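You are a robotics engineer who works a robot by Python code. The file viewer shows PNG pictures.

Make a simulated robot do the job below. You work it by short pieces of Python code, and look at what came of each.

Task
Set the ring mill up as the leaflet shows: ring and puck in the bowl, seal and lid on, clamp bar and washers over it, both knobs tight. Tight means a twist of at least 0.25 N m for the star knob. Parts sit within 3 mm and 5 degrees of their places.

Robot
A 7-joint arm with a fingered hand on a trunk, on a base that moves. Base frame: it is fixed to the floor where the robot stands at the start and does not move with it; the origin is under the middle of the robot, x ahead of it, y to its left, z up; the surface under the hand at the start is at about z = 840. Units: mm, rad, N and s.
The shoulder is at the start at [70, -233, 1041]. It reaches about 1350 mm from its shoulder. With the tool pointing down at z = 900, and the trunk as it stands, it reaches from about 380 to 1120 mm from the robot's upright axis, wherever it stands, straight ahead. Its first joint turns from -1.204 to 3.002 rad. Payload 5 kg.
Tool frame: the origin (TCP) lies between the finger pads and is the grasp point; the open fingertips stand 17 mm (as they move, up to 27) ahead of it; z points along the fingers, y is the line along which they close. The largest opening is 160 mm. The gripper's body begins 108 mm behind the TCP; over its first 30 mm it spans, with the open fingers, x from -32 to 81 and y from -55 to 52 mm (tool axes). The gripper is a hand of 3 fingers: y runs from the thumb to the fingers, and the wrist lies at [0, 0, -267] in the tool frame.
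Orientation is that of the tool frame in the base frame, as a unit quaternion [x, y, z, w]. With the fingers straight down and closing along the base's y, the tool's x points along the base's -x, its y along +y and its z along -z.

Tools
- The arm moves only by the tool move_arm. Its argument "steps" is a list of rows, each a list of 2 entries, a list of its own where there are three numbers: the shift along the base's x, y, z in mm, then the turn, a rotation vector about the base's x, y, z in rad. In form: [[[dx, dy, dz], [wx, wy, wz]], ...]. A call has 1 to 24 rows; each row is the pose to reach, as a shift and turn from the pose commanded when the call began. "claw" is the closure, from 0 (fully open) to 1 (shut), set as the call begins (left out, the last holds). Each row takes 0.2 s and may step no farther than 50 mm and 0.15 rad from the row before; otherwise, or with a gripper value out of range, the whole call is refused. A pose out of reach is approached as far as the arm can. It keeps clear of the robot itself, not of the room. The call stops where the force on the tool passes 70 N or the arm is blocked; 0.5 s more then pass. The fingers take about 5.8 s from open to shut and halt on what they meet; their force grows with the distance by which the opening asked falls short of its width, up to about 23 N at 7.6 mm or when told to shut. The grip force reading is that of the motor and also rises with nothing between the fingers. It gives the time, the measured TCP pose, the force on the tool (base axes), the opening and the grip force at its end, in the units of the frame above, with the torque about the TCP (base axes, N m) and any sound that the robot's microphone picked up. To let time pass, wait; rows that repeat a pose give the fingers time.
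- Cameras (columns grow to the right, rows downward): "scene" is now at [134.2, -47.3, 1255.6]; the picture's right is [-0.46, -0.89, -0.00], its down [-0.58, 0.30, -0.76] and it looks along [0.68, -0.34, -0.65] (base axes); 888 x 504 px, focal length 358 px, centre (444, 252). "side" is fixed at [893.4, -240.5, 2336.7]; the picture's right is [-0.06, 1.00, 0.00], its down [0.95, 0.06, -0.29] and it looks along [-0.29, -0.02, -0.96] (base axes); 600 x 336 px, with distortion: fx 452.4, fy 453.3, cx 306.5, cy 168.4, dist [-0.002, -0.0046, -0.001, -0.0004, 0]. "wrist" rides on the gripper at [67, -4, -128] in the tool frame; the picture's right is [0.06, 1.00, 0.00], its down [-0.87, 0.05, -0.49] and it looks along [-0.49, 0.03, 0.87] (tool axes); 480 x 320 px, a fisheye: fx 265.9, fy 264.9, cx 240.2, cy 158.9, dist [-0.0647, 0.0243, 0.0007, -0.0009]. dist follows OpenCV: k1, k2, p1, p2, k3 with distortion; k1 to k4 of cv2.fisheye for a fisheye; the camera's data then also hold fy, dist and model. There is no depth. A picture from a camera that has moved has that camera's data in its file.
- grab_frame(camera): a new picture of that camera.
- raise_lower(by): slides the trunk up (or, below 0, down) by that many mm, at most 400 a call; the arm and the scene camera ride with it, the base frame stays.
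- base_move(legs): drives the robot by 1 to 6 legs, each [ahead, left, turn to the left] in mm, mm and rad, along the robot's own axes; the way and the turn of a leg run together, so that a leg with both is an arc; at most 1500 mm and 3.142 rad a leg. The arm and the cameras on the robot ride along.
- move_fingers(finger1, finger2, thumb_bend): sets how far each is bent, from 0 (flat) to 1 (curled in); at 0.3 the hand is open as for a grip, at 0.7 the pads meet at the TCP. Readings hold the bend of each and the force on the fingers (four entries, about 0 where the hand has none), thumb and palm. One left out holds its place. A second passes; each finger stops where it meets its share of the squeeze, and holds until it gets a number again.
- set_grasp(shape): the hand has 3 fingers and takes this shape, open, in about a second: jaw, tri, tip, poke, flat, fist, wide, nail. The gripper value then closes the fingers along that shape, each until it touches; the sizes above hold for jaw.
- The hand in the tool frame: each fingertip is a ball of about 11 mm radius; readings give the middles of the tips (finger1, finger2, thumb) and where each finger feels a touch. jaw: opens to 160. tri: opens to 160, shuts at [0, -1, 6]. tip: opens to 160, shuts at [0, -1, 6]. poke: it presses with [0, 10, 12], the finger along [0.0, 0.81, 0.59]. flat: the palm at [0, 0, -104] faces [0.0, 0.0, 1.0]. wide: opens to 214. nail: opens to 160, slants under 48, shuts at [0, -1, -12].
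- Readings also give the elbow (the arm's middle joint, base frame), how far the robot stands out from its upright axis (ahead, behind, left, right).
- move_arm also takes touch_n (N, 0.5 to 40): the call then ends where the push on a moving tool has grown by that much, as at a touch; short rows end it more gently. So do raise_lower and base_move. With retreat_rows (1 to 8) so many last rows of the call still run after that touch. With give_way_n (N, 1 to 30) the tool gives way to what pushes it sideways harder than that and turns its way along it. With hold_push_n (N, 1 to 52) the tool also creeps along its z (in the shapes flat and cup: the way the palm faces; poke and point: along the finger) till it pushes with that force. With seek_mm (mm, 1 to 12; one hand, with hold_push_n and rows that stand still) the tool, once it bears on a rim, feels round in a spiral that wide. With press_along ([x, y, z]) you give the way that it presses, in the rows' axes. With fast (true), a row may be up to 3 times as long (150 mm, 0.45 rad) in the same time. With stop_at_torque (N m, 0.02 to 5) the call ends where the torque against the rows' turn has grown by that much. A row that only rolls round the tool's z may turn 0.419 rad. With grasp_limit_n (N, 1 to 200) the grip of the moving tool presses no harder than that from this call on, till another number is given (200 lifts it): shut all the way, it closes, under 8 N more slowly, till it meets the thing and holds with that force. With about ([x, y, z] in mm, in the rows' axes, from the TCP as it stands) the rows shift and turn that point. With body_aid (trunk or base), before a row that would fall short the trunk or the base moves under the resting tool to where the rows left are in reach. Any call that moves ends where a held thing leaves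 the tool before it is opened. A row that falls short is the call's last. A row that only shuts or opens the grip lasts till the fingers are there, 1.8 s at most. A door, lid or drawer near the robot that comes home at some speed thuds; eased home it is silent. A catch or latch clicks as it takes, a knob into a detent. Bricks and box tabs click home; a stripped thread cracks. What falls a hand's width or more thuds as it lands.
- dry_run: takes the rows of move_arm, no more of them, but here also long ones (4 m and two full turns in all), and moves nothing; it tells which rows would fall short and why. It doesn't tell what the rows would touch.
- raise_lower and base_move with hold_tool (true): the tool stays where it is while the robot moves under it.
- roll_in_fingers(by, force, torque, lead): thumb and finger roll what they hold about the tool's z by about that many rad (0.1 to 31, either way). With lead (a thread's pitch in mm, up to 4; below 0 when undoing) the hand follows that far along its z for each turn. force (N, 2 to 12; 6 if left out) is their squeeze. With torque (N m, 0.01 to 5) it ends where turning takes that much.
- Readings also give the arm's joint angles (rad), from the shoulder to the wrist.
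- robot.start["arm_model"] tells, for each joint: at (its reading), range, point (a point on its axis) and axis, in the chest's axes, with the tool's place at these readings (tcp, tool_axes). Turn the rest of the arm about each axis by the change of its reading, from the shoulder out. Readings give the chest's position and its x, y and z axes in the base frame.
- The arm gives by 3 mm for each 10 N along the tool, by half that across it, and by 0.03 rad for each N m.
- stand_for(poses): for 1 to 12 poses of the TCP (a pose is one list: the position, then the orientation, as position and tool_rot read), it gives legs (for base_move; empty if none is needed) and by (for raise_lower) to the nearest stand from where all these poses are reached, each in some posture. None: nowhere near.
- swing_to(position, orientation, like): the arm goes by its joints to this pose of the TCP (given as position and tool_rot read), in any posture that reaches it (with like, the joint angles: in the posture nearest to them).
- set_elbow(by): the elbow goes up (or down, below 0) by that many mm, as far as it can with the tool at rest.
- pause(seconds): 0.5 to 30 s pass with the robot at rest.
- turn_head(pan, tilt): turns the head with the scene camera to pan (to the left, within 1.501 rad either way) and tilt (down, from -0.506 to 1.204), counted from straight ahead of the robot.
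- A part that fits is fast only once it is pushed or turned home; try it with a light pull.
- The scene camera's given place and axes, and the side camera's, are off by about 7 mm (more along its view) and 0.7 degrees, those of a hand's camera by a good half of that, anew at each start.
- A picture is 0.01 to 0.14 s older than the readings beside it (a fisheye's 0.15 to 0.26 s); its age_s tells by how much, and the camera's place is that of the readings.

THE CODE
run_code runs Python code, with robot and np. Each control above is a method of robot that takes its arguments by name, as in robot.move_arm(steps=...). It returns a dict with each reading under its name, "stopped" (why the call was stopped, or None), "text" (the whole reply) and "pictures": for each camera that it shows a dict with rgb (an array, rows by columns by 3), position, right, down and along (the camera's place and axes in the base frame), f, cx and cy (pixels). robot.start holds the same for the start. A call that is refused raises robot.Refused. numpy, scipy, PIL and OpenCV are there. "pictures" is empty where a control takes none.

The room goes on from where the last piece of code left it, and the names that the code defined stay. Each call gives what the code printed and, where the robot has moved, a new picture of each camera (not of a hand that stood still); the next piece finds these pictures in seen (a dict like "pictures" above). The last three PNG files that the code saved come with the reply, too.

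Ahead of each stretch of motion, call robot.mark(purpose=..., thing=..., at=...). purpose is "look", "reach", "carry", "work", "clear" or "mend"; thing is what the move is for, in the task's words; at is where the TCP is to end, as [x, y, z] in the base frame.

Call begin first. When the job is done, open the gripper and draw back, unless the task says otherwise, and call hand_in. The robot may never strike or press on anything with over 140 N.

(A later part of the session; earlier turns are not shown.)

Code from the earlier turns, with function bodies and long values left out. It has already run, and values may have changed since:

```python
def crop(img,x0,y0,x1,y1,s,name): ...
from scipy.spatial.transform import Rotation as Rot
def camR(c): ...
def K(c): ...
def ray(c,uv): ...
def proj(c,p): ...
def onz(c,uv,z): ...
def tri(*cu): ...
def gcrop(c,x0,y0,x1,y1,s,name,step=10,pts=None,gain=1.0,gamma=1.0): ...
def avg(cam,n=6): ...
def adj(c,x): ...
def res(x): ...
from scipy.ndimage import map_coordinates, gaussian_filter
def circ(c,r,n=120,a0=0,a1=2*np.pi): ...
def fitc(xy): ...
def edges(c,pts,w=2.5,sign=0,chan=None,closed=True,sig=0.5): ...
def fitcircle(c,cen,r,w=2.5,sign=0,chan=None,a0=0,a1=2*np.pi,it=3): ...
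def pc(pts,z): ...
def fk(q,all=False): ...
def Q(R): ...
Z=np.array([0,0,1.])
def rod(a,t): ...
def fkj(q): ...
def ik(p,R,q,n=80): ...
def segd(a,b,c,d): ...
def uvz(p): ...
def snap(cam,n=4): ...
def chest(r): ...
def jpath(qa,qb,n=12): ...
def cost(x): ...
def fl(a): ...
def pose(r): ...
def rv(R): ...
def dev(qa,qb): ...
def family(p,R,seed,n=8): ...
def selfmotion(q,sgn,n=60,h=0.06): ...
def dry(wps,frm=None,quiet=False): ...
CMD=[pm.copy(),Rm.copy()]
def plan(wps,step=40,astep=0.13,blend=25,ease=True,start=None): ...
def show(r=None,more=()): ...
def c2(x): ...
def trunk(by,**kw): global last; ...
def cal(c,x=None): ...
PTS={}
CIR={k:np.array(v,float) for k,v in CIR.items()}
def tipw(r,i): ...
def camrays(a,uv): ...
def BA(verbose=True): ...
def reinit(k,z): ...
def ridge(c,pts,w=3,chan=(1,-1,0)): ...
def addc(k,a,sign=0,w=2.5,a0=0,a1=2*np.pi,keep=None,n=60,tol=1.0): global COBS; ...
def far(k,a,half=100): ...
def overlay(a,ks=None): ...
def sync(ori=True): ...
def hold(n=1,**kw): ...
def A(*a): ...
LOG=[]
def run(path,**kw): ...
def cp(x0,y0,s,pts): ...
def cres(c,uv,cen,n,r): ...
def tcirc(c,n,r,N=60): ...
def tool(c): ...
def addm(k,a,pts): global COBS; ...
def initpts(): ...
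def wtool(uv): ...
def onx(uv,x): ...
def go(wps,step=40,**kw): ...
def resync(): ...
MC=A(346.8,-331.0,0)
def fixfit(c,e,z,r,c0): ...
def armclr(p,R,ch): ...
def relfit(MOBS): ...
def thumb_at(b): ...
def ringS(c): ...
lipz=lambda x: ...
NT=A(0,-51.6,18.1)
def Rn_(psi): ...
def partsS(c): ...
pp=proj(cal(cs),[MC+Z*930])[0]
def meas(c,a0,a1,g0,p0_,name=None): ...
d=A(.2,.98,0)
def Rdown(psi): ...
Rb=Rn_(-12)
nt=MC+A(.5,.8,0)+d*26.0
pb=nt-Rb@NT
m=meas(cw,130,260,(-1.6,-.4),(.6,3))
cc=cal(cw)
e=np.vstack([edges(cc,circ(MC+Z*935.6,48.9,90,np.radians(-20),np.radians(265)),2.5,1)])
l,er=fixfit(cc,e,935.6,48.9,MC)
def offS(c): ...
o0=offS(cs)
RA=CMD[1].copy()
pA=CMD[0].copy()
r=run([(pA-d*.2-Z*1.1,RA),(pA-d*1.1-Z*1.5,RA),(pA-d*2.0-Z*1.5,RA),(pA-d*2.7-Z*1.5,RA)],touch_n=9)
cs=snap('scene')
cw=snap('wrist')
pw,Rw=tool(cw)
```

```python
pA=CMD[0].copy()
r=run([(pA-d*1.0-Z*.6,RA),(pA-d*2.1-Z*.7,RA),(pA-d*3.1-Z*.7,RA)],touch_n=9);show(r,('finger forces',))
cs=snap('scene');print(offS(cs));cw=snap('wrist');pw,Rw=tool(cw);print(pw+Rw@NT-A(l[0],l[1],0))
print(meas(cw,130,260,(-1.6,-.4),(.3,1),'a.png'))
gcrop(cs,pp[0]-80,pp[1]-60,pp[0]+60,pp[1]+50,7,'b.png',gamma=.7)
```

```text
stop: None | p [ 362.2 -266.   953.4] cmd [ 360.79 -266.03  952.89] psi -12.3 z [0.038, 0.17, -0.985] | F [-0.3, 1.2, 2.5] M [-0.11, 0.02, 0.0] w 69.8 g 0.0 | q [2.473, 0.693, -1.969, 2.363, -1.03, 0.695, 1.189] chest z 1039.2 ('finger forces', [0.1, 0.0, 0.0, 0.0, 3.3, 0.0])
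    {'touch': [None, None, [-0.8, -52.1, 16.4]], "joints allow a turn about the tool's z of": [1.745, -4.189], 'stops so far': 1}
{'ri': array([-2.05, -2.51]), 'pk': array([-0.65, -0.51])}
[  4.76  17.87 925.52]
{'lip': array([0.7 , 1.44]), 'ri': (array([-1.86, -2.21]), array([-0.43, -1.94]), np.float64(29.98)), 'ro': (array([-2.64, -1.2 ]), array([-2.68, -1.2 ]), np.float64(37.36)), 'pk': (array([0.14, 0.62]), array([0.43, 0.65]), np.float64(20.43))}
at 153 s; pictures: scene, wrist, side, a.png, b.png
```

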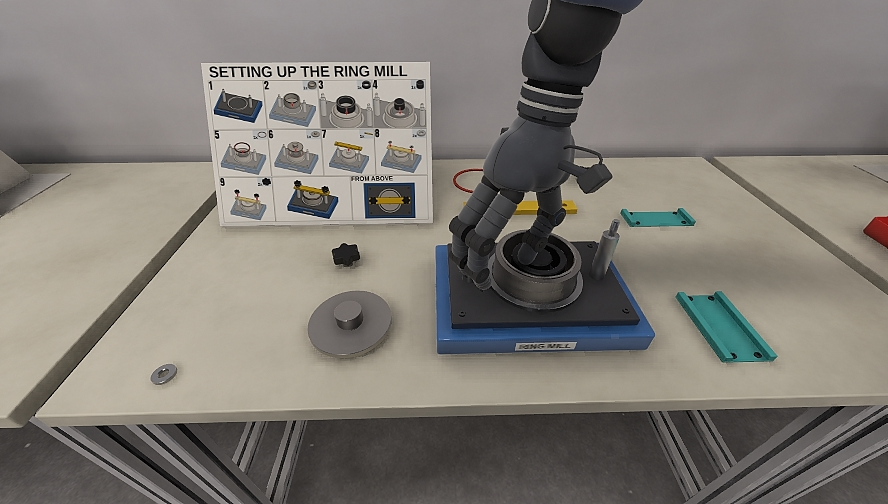

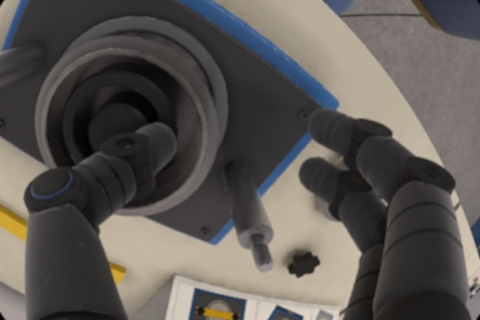

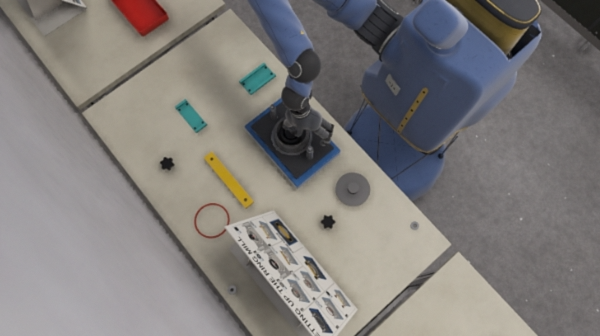

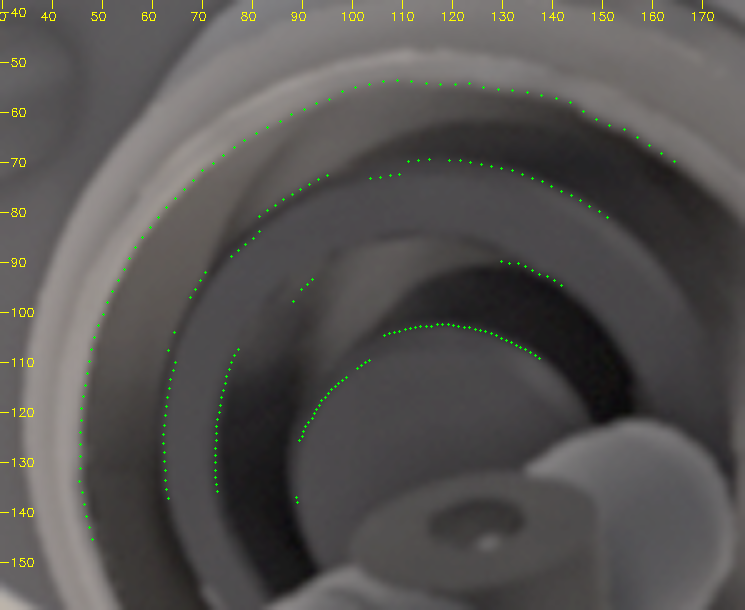

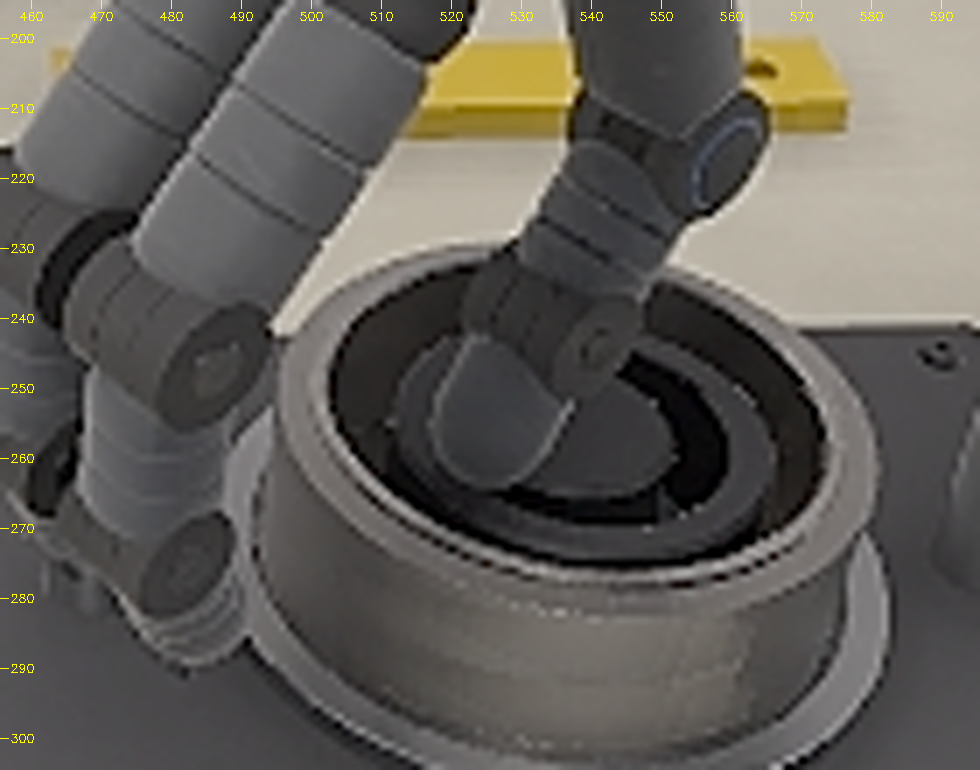

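```python
for r_i in LOG[-7:]:
    if 'scene' in r_i['pictures']:
        c1=dict(r_i['pictures']['scene']);c1['cam']='scene'
        cc=cal(c1);e=edges(cc,circ(MC+Z*935.6,48.9,70,np.radians(140),np.radians(300)),2.5,1);l1,_=fixfit(cc,e,935.6,48.9,MC)
        try: o=offS(c1);print(r_i['t'],o['ri']-(l1-MC)[:2],o['pk']-(l1-MC)[:2],(l1-MC)[:2])
        except Exception as ex: print(ex)
    else: print(r_i['t'],'no pic')
```

```text
145.1 no pic
146.4 no pic
148.4 no pic
149.9 no pic
150.9 no pic
151.9 no pic
153.0 no pic
at 153 s; pictures: none, as the robot has not moved
```

```python
robot.mark(purpose='clear',thing='puck',at=[392,-330,1048])
pA=CMD[0].copy()
path=[(pA+d*.8+Z*2,RA),(pA+d*1.2+Z*8,RA)]
path+=plan([(pA+Z*72,Rdown(-8)@Rot.from_rotvec([np.radians(-6),0,0]).as_matrix()),(A(392,-330,1048),Rdown(0))],step=28,blend=14,start=path[-1])
r=run(path);show(r)
cs=snap('scene');cw=snap('wrist')
print(meas(cw,0,360,(-1.6,-.4),(0,0),'a.png'));print(ringS(cs));print(meas(cs,0,360,(-1.6,-.4),(0,0),'b.png'))
```

```text
stop: None | p [ 393.  -327.2 1048.5] cmd [ 392. -330. 1048.] psi -0.2 z [0.002, -0.002, -1.0] | F [0.4, -0.3, 0.3] M [0.03, 0.03, 0.03] w 70.5 g 0.0 | q [2.628, 0.572, -2.04, 2.168, -1.21, 0.796, 0.747] chest z 1039.8
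    {"joints allow a turn about the tool's z of": [2.269, -3.84], 'stops so far': 1}
{'lip': array([-0.63, -1.93]), 'ri': (array([-2.36, -1.44]), array([-2.36, -1.44]), np.float64(28.98)), 'ro': (array([-2.66, -1.4 ]), array([-2.22, -1.21]), np.float64(36.84)), 'pk': (array([ 1.59, -2.11]), array([ 1.48, -2.31]), np.float64(19.83))}
[-2.48 -1.46]
{'lip': array([-0.07, -0.36]), 'ri': (array([-2.59, -1.37]), array([-2.59, -1.37]), np.float64(28.82)), 'ro': (array([-2.64, -0.79]), array([-3.18, -0.43]), np.float64(38.04)), 'pk': (array([-0.52, -0.95]), array([-0.56, -1.31]), np.float64(21.03))}
at 155 s; pictures: scene, wrist, side, a.png, b.png
```

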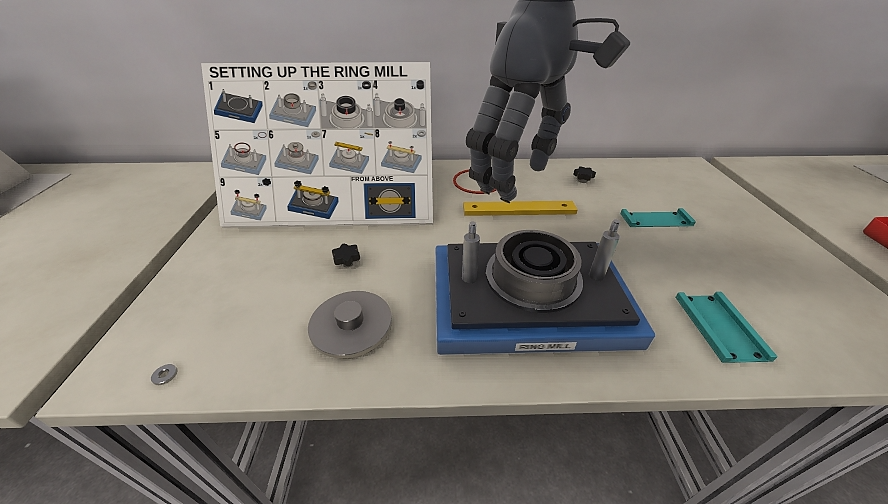

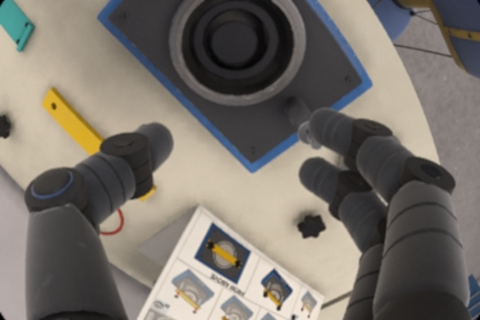

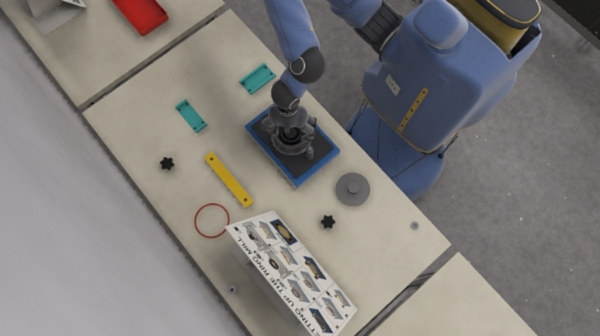

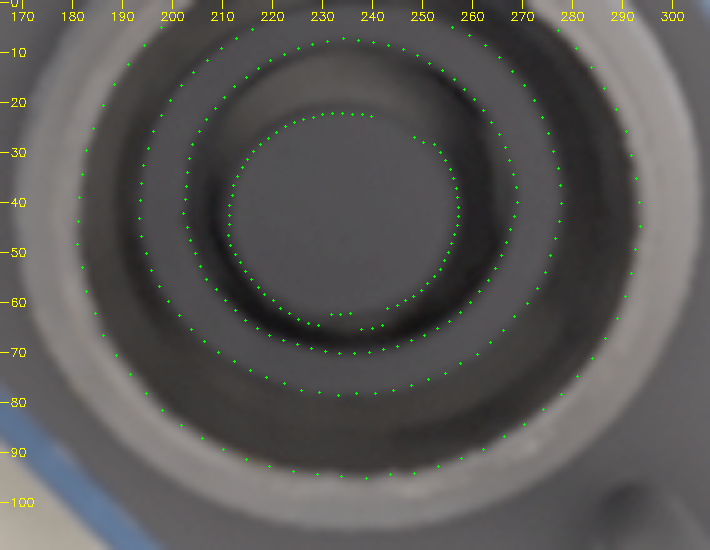

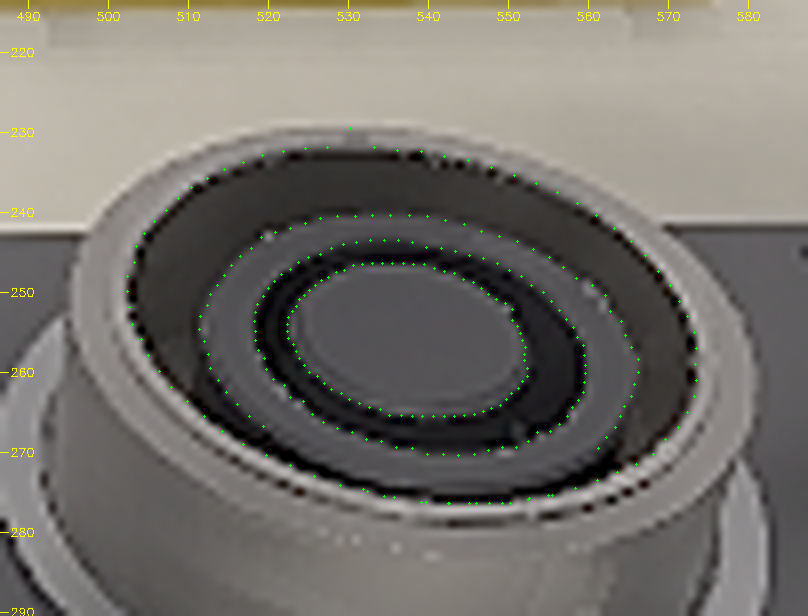

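```python
CS_ref=cs;CW_ref=cw
dg=A(np.cos(np.radians(40)),np.sin(np.radians(40)),0);Rb=Rn_(-50)
nt=MC+dg*23.4;nt[2]=934.5;pb=nt-Rb@NT
robot.mark(purpose='mend',thing='ring',at=(pb-Z*7).tolist())
last=robot.move_fingers(finger1=.42,finger2=.42,thumb_bend=.525);print(last['bend'],last['fingertips'])
r=go([(pb+Z*62,Rb),(pb,Rb)],step=25,blend=12);show(r,('finger forces','fingertips'))
def lipoff(cw,a0,a1):
    cc=cal(cw);l=MC
    for i in range(2):
        e=edges(cc,circ(A(l[0],l[1],935.6),48.9,90,np.radians(a0),np.radians(a1)),3.5-i,1);l,er=fixfit(cc,e,935.6,48.9,MC)
    return A(l[0],l[1],0),e
cw=snap('wrist');cs=snap('scene');pw,Rw=tool(cw);l,e=lipoff(cw,-60,225)
print(l-MC,'nail rel bowl',pw+Rw@NT-l,(pw+Rw@NT-l)@dg)
gcrop(cw,20,40,260,240,4,'a.png',pts=e,gamma=.7)
gcrop(cs,pp[0]-80,pp[1]-60,pp[0]+60,pp[1]+50,7,'b.png',gamma=.7)
```

```text
[0.43, 0.43, 0.52] [[15.0, 64.2, 7.0], [-14.7, 63.9, 6.8], [0.3, -49.0, 4.9]]
stop: None | p [ 400.  -287.3  962.2] cmd [ 401.25 -285.32  961.29] psi -49.9 z [0.131, 0.113, -0.985] | F [0.1, -0.4, -0.4] M [-0.01, -0.02, 0.0] w 100.1 g 0.0 | q [2.45, 0.682, -1.941, 2.325, -1.058, 0.597, 1.815] chest z 1040.5 ('finger forces', [0.0, 0.0, 0.1, 0.0, 0.1, 0.0]) ('fingertips', [[14.8, 65.2, 7.3], [-15.4, 65.9, 6.8], [-0.2, -47.5, 4.5]])
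    {"joints allow a turn about the tool's z of": [1.222, -4.712], 'stops so far': 1}
[0.68 1.33 0.  ] nail rel bowl [ 16.85  12.28 934.57] 20.801130185600098
at 159 s; pictures: scene, wrist, side, a.png, b.png
```

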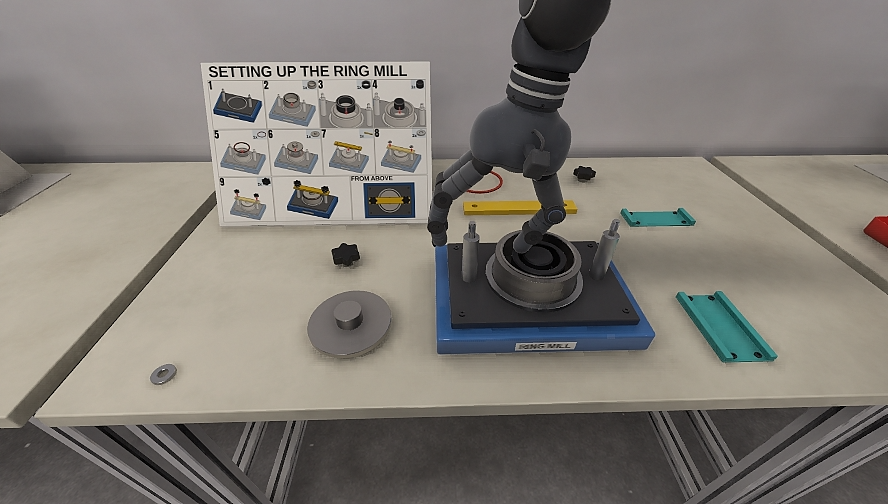

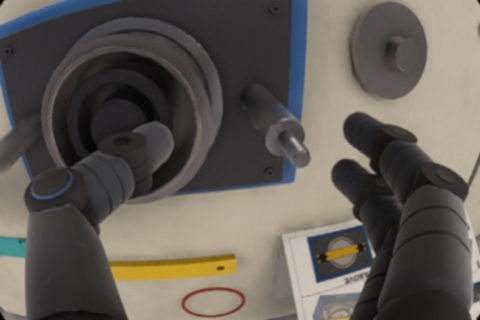

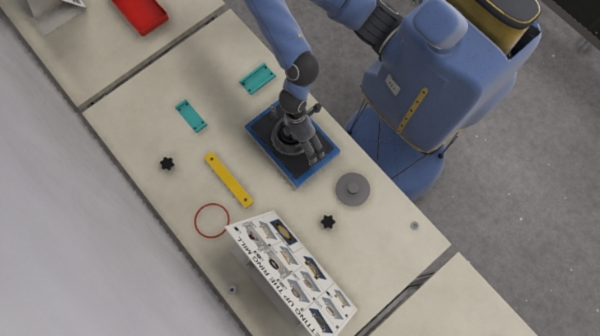

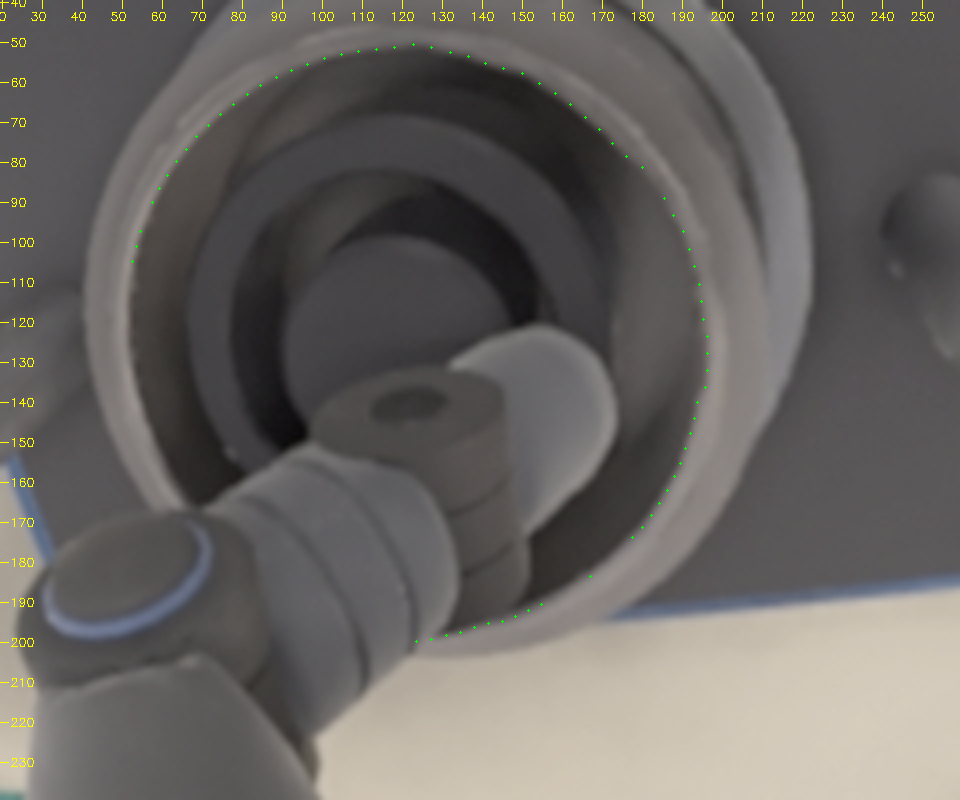

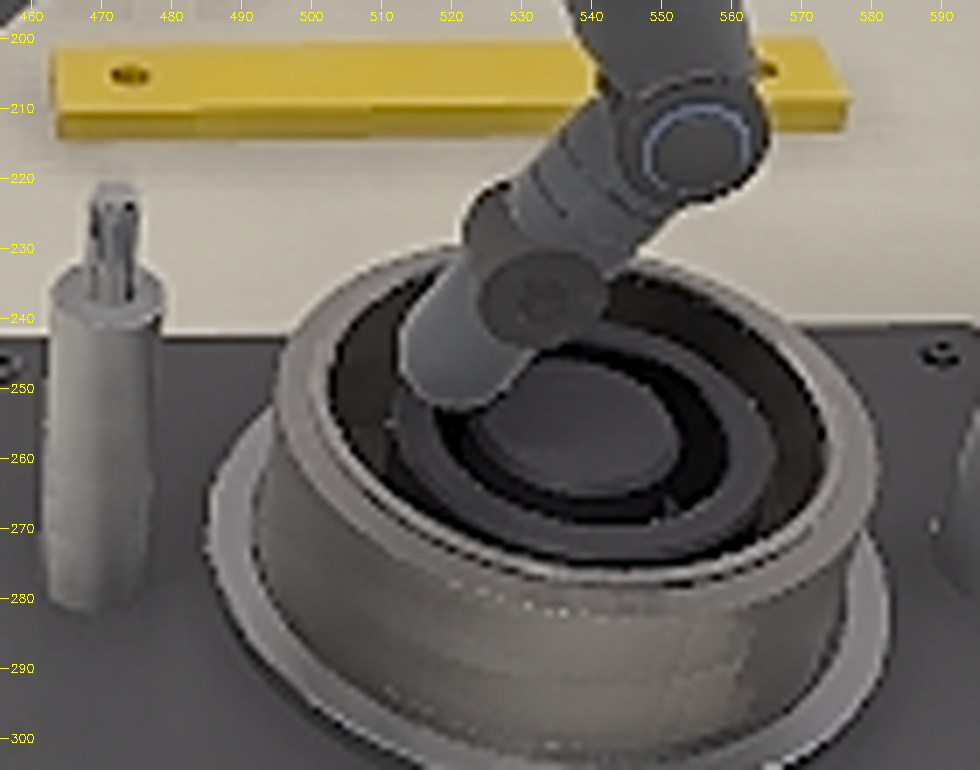

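```python
def relS(c,a0=130,a1=310,g0=(-1.2,-.7),k0=(-.5,0)):
    cc=cal(c);o={};ar=np.radians([a0,a1])
    l=MC
    for i in range(2):
        e=edges(cc,circ(A(l[0],l[1],935.6),48.9,70,*ar),2.5,1);l,_=fixfit(cc,e,935.6,48.9,MC)
    for k,rr,sg,gg in(('ri',29,1,g0),('pk',21,-1,k0)):
        g=A(l[0]+gg[0],l[1]+gg[1],929)
        for i in range(2):
            e=edges(cc,circ(g,rr,70,*ar),2.5,sg);g,_=fixfit(cc,e,929,rr,g)
        o[k]=(g-l)[:2]
    return o
ref=relS(CS_ref);print(ref,relS(cs))
pA=CMD[0].copy();RA=CMD[1].copy()
r=run([(pA+dg*1.2-Z*2.5,RA),(pA+dg*1.4-Z*5,RA),(pA+dg*1.4-Z*6.6,RA),(pA+dg*1.4-Z*7.7,RA),(pA+dg*1.4-Z*8.6,RA)],touch_n=3.5);show(r,('finger forces','fingertips'))
cw=snap('wrist');cs=snap('scene');pw,Rw=tool(cw);l,e=lipoff(cw,-60,225)
print('nail rel bowl',pw+Rw@NT-l,(pw+Rw@NT-l)@dg,relS(cs))
gcrop(cs,pp[0]-80,pp[1]-60,pp[0]+60,pp[1]+50,7,'b.png',gamma=.7)
```

```text
{'ri': array([-2.41, -1.51]), 'pk': array([-0.38, -1.67])} {'ri': array([-2.31, -1.59]), 'pk': array([-0.65, -1.13])}
stop: stopped in row 5: the force on the tool changed by as much as was asked; the commanded pose now lies on the row's line, as far along as the tool got | p [ 401.9 -286.9  953. ] cmd [ 401.9 -286.9  953. ] psi -49.9 z [0.131, 0.113, -0.985] | F [1.4, 0.8, 0.0] M [-0.03, 0.02, 0.01] w 99.8 g 0.1 | q [2.436, 0.681, -1.941, 2.33, -1.054, 0.579, 1.819] chest z 1040.5 ('finger forces', [0.0, 0.0, 0.1, 0.0, 0.1, 0.0]) ('fingertips', [[14.8, 65.2, 7.3], [-15.4, 65.9, 6.8], [0.0, -46.8, 3.1]])
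    {"joints allow a turn about the tool's z of": [1.222, -4.712], 'stops so far': 1, 'stopped in row 5': "the force on the tool changed by as much as was asked; the commanded pose now lies on the row's line, as far along as the tool got"}
nail rel bowl [ 17.71  13.92 926.3 ] 22.515930848935174 {'ri': array([-2.22, -1.65]), 'pk': array([-0.67, -1.37])}
at 161 s; pictures: scene, wrist, side, b.png
```

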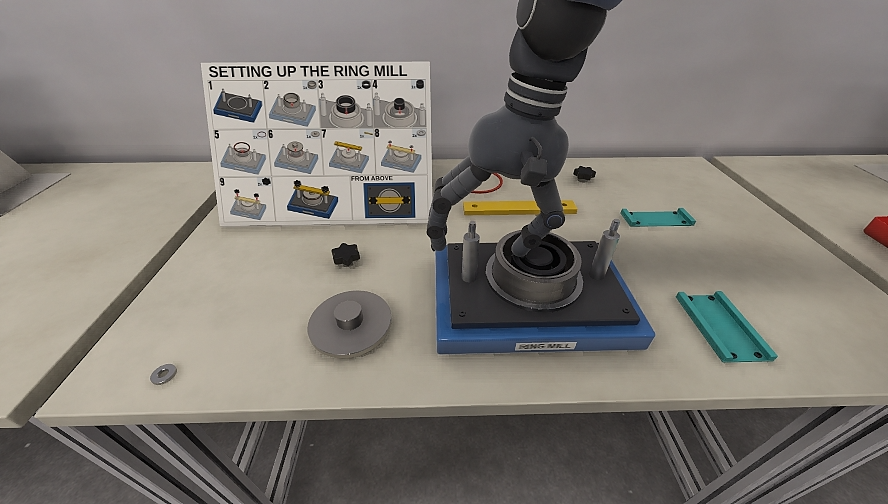

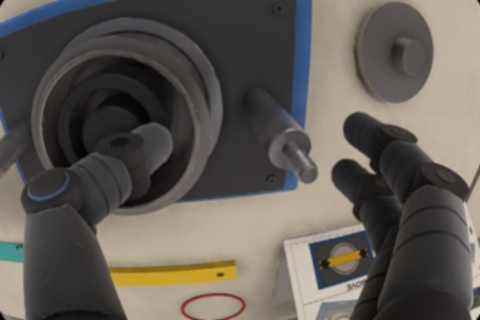

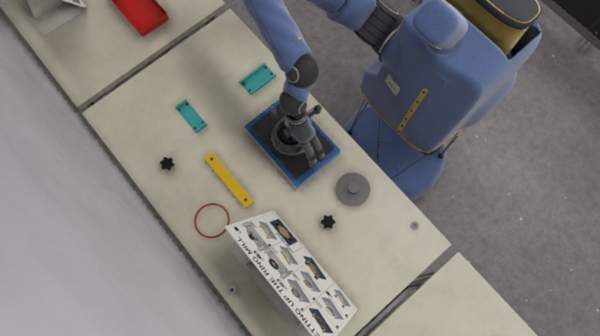

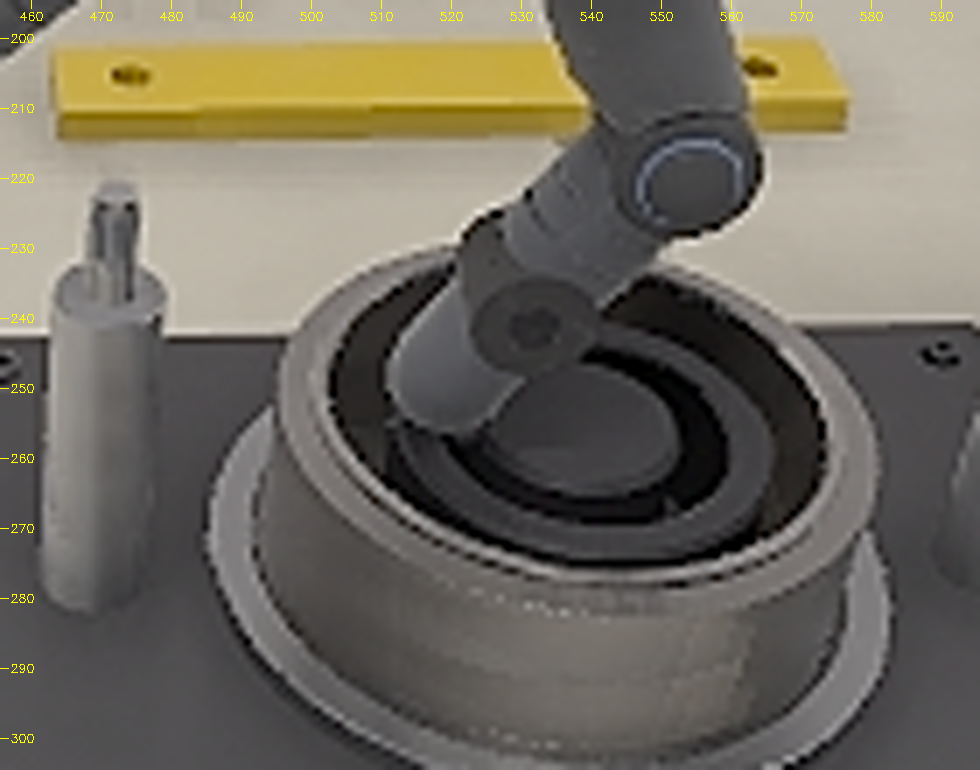

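```python
tb=.525
for i in range(5):
    o=relS(cs);err=-(o['ri']@dg[:2])
    if err<.7:break
    tb+=min(.008,max(.003,err*.6/200))
    last=robot.move_fingers(thumb_bend=tb);cs=snap('scene',2)
    print(round(tb,4),last['fingertips'][2],last['finger forces'][4],last['contact_force'],last.get('touch'),relS(cs))
cs=snap('scene');print(relS(cs))
gcrop(cs,pp[0]-80,pp[1]-60,pp[0]+60,pp[1]+50,7,'b.png',gamma=.7)
```

```text
0.533 [0.2, -46.0, 3.7] 0.0 [0.0, -0.9, -0.3] None {'ri': array([0.2, 0. ]), 'pk': array([-0.78, -1.17])}
{'ri': array([ 0.19, -0.02]), 'pk': array([-0.77, -1.17])}
at 162 s; pictures: scene, wrist, side, b.png
```

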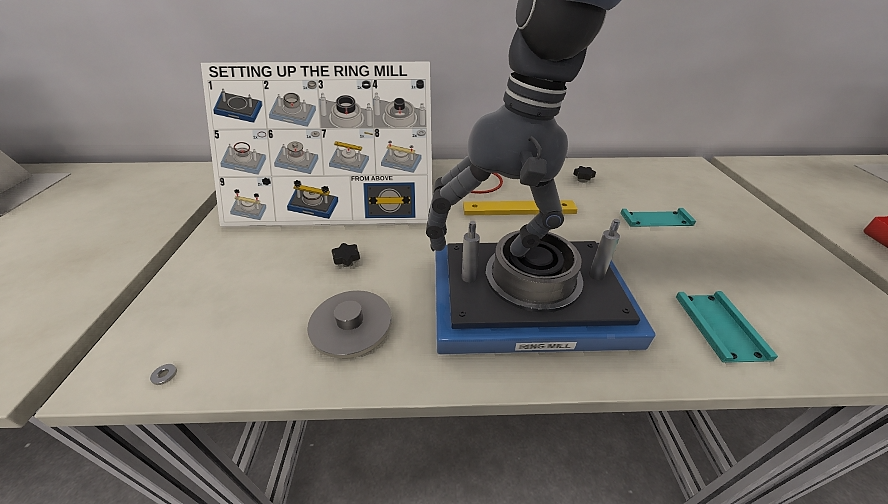

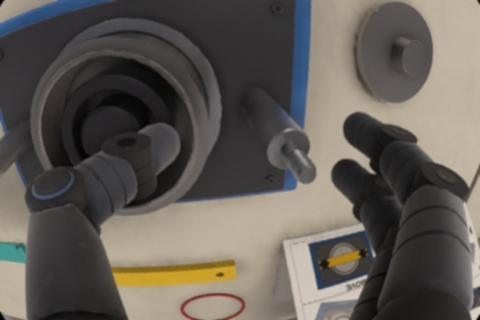

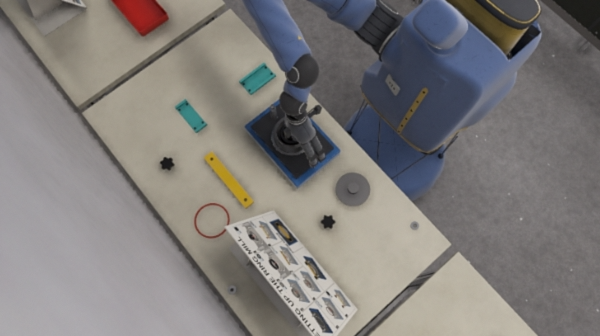

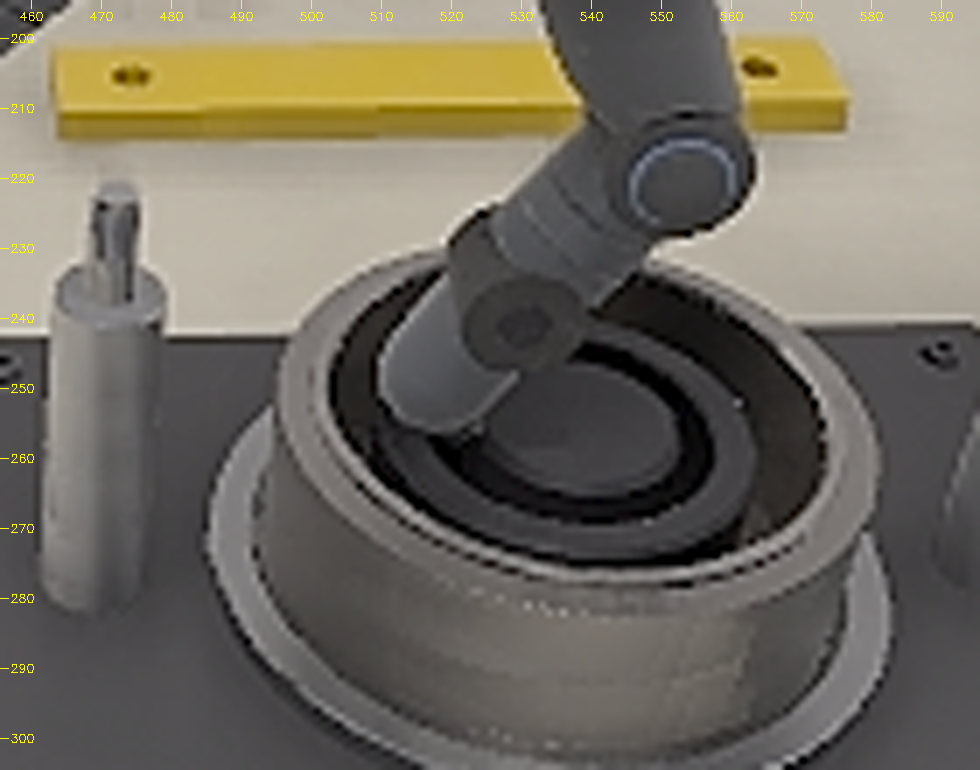

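```python
print({k:np.round(v,1) if not isinstance(v,dict) else v for k,v in CIR.items()});print({k:np.round(v,1) for k,v in PTS.items()})
cw=snap('wrist',6)
gcrop(cw,0,0,320,240,3.5,'a.png',gamma=.7,step=20)
gcrop(CW_ref,90,0,390,180,4,'b.png',gamma=.7,step=20)
```

```text
{'seatO': array([ 346.6, -331.3,  896.2,   70.1]), 'lid': array([ 508.5, -112.8,  852.7,   58.9]), 'lidk': array([ 510. , -112.9,  871. ,   19. ]), 'bowl': array([698. ,   0.5, 884.6,  58.3]), 'w1': array([618.8,  97.3, 844.8,  14.3]), 'seal': array([ 644.1, -581.1,  840.9,   56.1]), 'postR': array([ 278.6, -397.3,  965. ,   11. ]), 'postL': array([ 415.1, -265.1,  965. ,   11. ]), 'lipI': array([ 347. , -331.4,  936.5,   49.1]), 'sh': array([ 347. , -331.4,  933.2,   60.1]), 'floor': array([ 347. , -331.4,  898.9,   49. ]), 'stR': array([ 278.8, -397.4,  987.9,    4.7]), 'ringO': array([ 537.7, -693.4,  867.8,   38.3]), 'ringI': array([ 537.8, -693.4,  867.9,   28.8])}
{'puck': array([ 786.9, -540.6,  863.3]), 'plNL': array([ 378.5, -186.1,  887.1]), 'studL': array([ 415.1, -265.1,  987.9]), 'ic3': array([ 889.8, -135.7,  903.4]), 'plFR': array([ 315.8, -477.9,  888.2]), 'lfBL': array([896.4, -84.7, 844.2]), 'ic2': array([ 861.1, -158.5,  896. ]), 'ic': array([ 854.7, -182.7,  918.8]), 't2': array([ 228. , -722.8,  843. ]), 't1': array([ 251.2, -747.2,  842.5]), 'plNR': array([ 200.3, -359.2,  886.1]), 'wash2': array([ 863.7, -488.1,  842.8]), 'studR': array([ 278.7, -397.3,  987.9]), 'barR': array([ 431.8, -605.8,  851.4]), 'plFL': array([ 493. , -304.9,  889. ]), 't3': array([ 295.1, -656.8,  843.6]), 'lfTR': array([ 704.7, -484.8, 1104.1]), 'barL': array([ 568.4, -473.5,  851.2]), 'lfBR': array([ 597.3, -376.9,  844.7]), 'sFR': array([ 316.1, -457.8,  892.4]), 'sFL': array([ 473.7, -305.1,  892.5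])}
at 162 s; pictures: a.png, b.png
```

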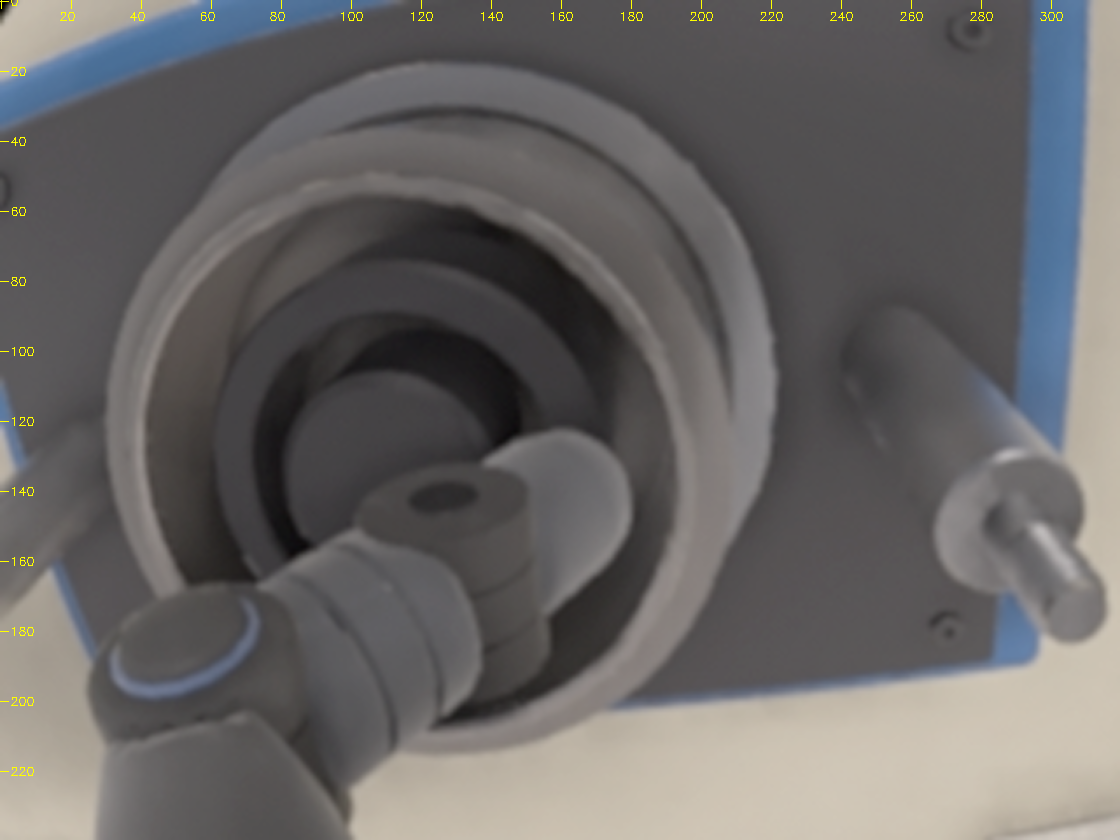

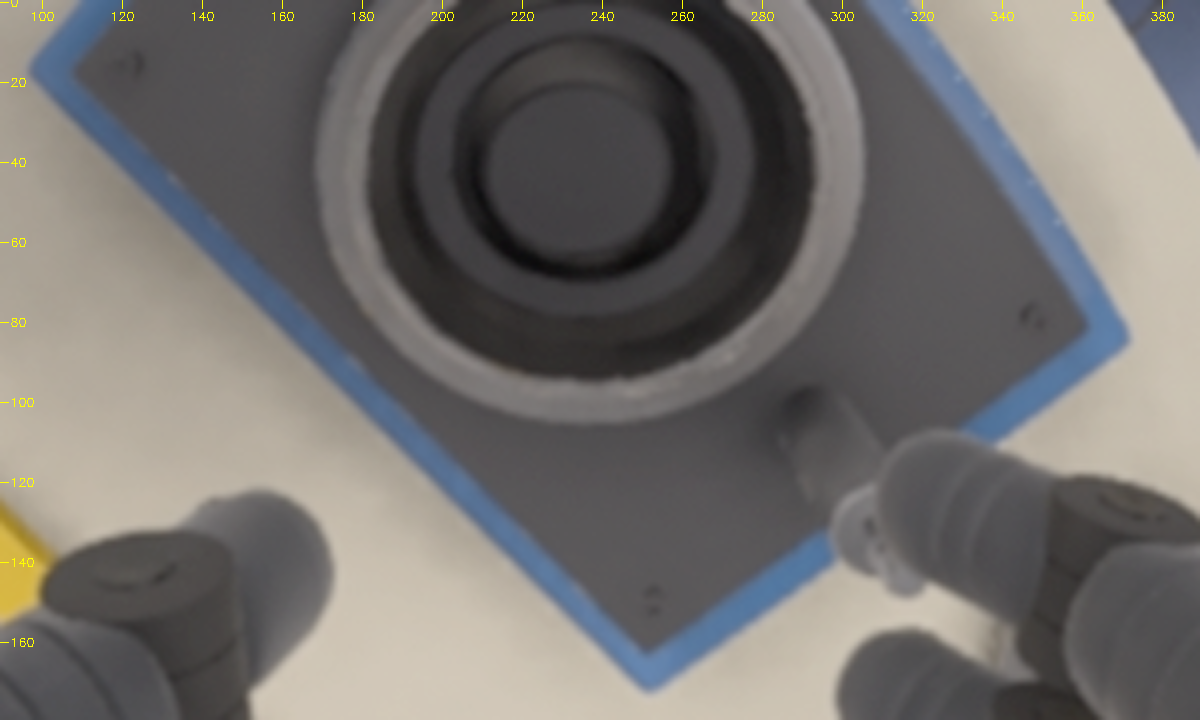

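```python
print(cal(cs)['position'])
cc=cal(CW_ref);l,_=lipoff(CW_ref,0,360)
g=CW_ref['rgb'].astype(float).mean(2)
cen=l+A(.3,-2.15,0)
rr=np.arange(17,24.1,.5)
print(rr)
for a in range(0,360,45):
    prof=[]
    for q in rr:
        uv=proj(cc,circ(cen+Z*928.3,q,9,np.radians(a-15),np.radians(a+18)));prof.append(map_coordinates(g,[uv[:,1],uv[:,0]],order=3).mean())
    print(a,np.round(prof).astype(int))
for c1,(a0,a1) in((CS_ref,(0,360)),(cs,(100,360))):
    cc=cal(c1);l,_=lipoff(c1,a0,a1);gg=l+A(0,-2,927.2)
    for i in range(3):
        e=edges(cc,circ(gg,21,70,np.radians(a0),np.radians(a1)),2,-1);xx,err=fitc(onz(cc,e,927.2));gg=A(xx[0],xx[1],927.2)
    print(gg-l,xx[2])
```

```text
[ 183.93   42.6  1256.76]
[17.  17.5 18.  18.5 19.  19.5 20.  20.5 21.  21.5 22.  22.5 23.  23.5 24. ]
0 [37 37 37 35 32 29 26 24 23 20 17 13 10  8  7]
45 [39 39 38 35 32 29 25 21 17 14 12 10  9  8  7]
90 [41 40 38 35 32 28 23 18 14 11 10 10 10 10 10]
135 [40 40 38 36 34 32 30 28 26 24 23 22 21 20 19]
180 [40 39 38 36 34 33 34 37 40 43 44 44 43 42 41]
225 [39 39 38 36 33 29 26 26 27 29 31 32 32 32 32]
270 [38 38 38 37 35 32 27 23 19 15 12 10  9  9 10]
315 [37 37 36 36 35 31 27 23 18 13  9  7  6  6  6]
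[  0.38  -3.33 927.2 ] 21.112907441334624
[  0.23  -3.18 927.2 ] 21.2465053681435
at 162 s; pictures: none, as the robot has not moved
```

```python
def balledge(cw):
    g=gaussian_filter(cw['rgb'].astype(float).mean(2),.5);s=np.arange(165,192,.1)
    best=[]
    for y in range(139,150):
        dd_=map_coordinates(g,[np.full_like(s,y),s+.7],order=1)-map_coordinates(g,[np.full_like(s,y),s-.7],order=1);best.append(s[dd_.argmin()])
    return np.median(best)
print(balledge(cw),balledge(CW_ref))
NT2=NT+A(0,1.3+(balledge(cw)-balledge(CW_ref))*.62,-.5);print(NT2)
dk=A(np.sin(np.radians(5)),-np.cos(np.radians(5)),0);Rb=Rn_(5)
nt=MC+dk*25.8;nt[2]=933.5;pb=nt-Rb@NT2
robot.mark(purpose='mend',thing='puck',at=(pb-Z*6).tolist())
pA=CMD[0].copy();RA=CMD[1].copy();n0=pA+RA@NT2
path=[(pA-dg*.8+Z*2.5,RA),(pA-dg*1.5+Z*8,RA)]
for f_ in (.06,.18,.32,.46,.6,.74,.87,.96):
    Rk=Rn_(-50+55*f_);nk=n0+(nt-n0)*f_;nk[2]=936+2*np.sin(np.pi*f_);path.append((nk-Rk@NT2,Rk))
path.append((pb,Rb))
print(min(np.linalg.norm((p_+R_@A(sx,65,7)-A(415.1,-265.1,0))[:2]) for p_,R_ in path for sx in(-15,15)))
```

```text
179.69999999999916 176.69999999999933
[  0.   -48.44  17.6 ]
24.409850799867733
at 162 s; pictures: none, as the robot has not moved
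```

```python
NT2=A(0,-46.5,17.6);pb=nt-Rb@NT2;n0=pA+RA@NT2
path=[(pA-dg*.8+Z*2.5,RA),(pA-dg*1.5+Z*8,RA)]
for fr,ft in((.1,0),(.24,.01),(.39,.04),(.54,.12),(.69,.27),(.83,.48),(.93,.72),(.99,.92)):
    Rk=Rn_(-50+55*fr);nk=n0+(nt-n0)*ft;nk[2]=936+2*np.sin(np.pi*fr);path.append((nk-Rk@NT2,Rk))
path.append((pb,Rb))
cl=min(np.linalg.norm((p_+R_@A(sx,65,7)-A(415.1,-265.1,0))[:2]) for p_,R_ in path for sx in(-15,15));print(cl)
assert cl>33
r=run(path);show(r,('finger forces','fingertips'))
cw=snap('wrist');cs=snap('scene');pw,Rw=tool(cw);l,e=lipoff(cw,-50,240)
print(l-MC,'nail rel bowl',pw+Rw@NT2-l,(pw+Rw@NT2-l)@dk,balledge(cw))
print(meas(cw,-40,230,(0,0),(.3,-2.6),'a.png'))
gcrop(cs,pp[0]-80,pp[1]-60,pp[0]+60,pp[1]+50,7,'b.png',gamma=.7)
```

```text
40.180500192526424
stop: None | p [ 347.  -313.1  960.3] cmd [ 345.32 -314.13  958.91] psi 5.3 z [-0.014, 0.177, -0.984] | F [-0.6, -0.4, -0.7] M [-0.01, 0.02, 0.0] w 98.8 g 0.1 | q [2.496, 0.724, -2.037, 2.3, -1.117, 0.752, 0.723] chest z 1040.1 ('finger forces', [0.1, 0.1, 0.1, 0.1, 0.1, 0.0]) ('fingertips', [[14.8, 65.2, 7.3], [-15.4, 65.9, 6.8], [-0.1, -45.5, 5.5]])
    {"joints allow a turn about the tool's z of": [2.269, -3.665], 'stops so far': 1}
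[-1.01 -0.05  0.  ] nail rel bowl [  3.65 -25.05 933.82] 25.271306819708464 175.6999999999994
{'lip': array([-0.99, -0.05]), 'ri': (array([ 0.29, -0.29]), array([ 0.28, -0.27]), np.float64(28.99)), 'ro': (array([ 0.73, -0.83]), array([ 0.78, -0.67]), np.float64(37.27)), 'pk': (array([-0.42, -3.15]), array([-0.5 , -3.52]), np.float64(20.72))}
at 165 s; pictures: scene, wrist, side, a.png, b.png
```

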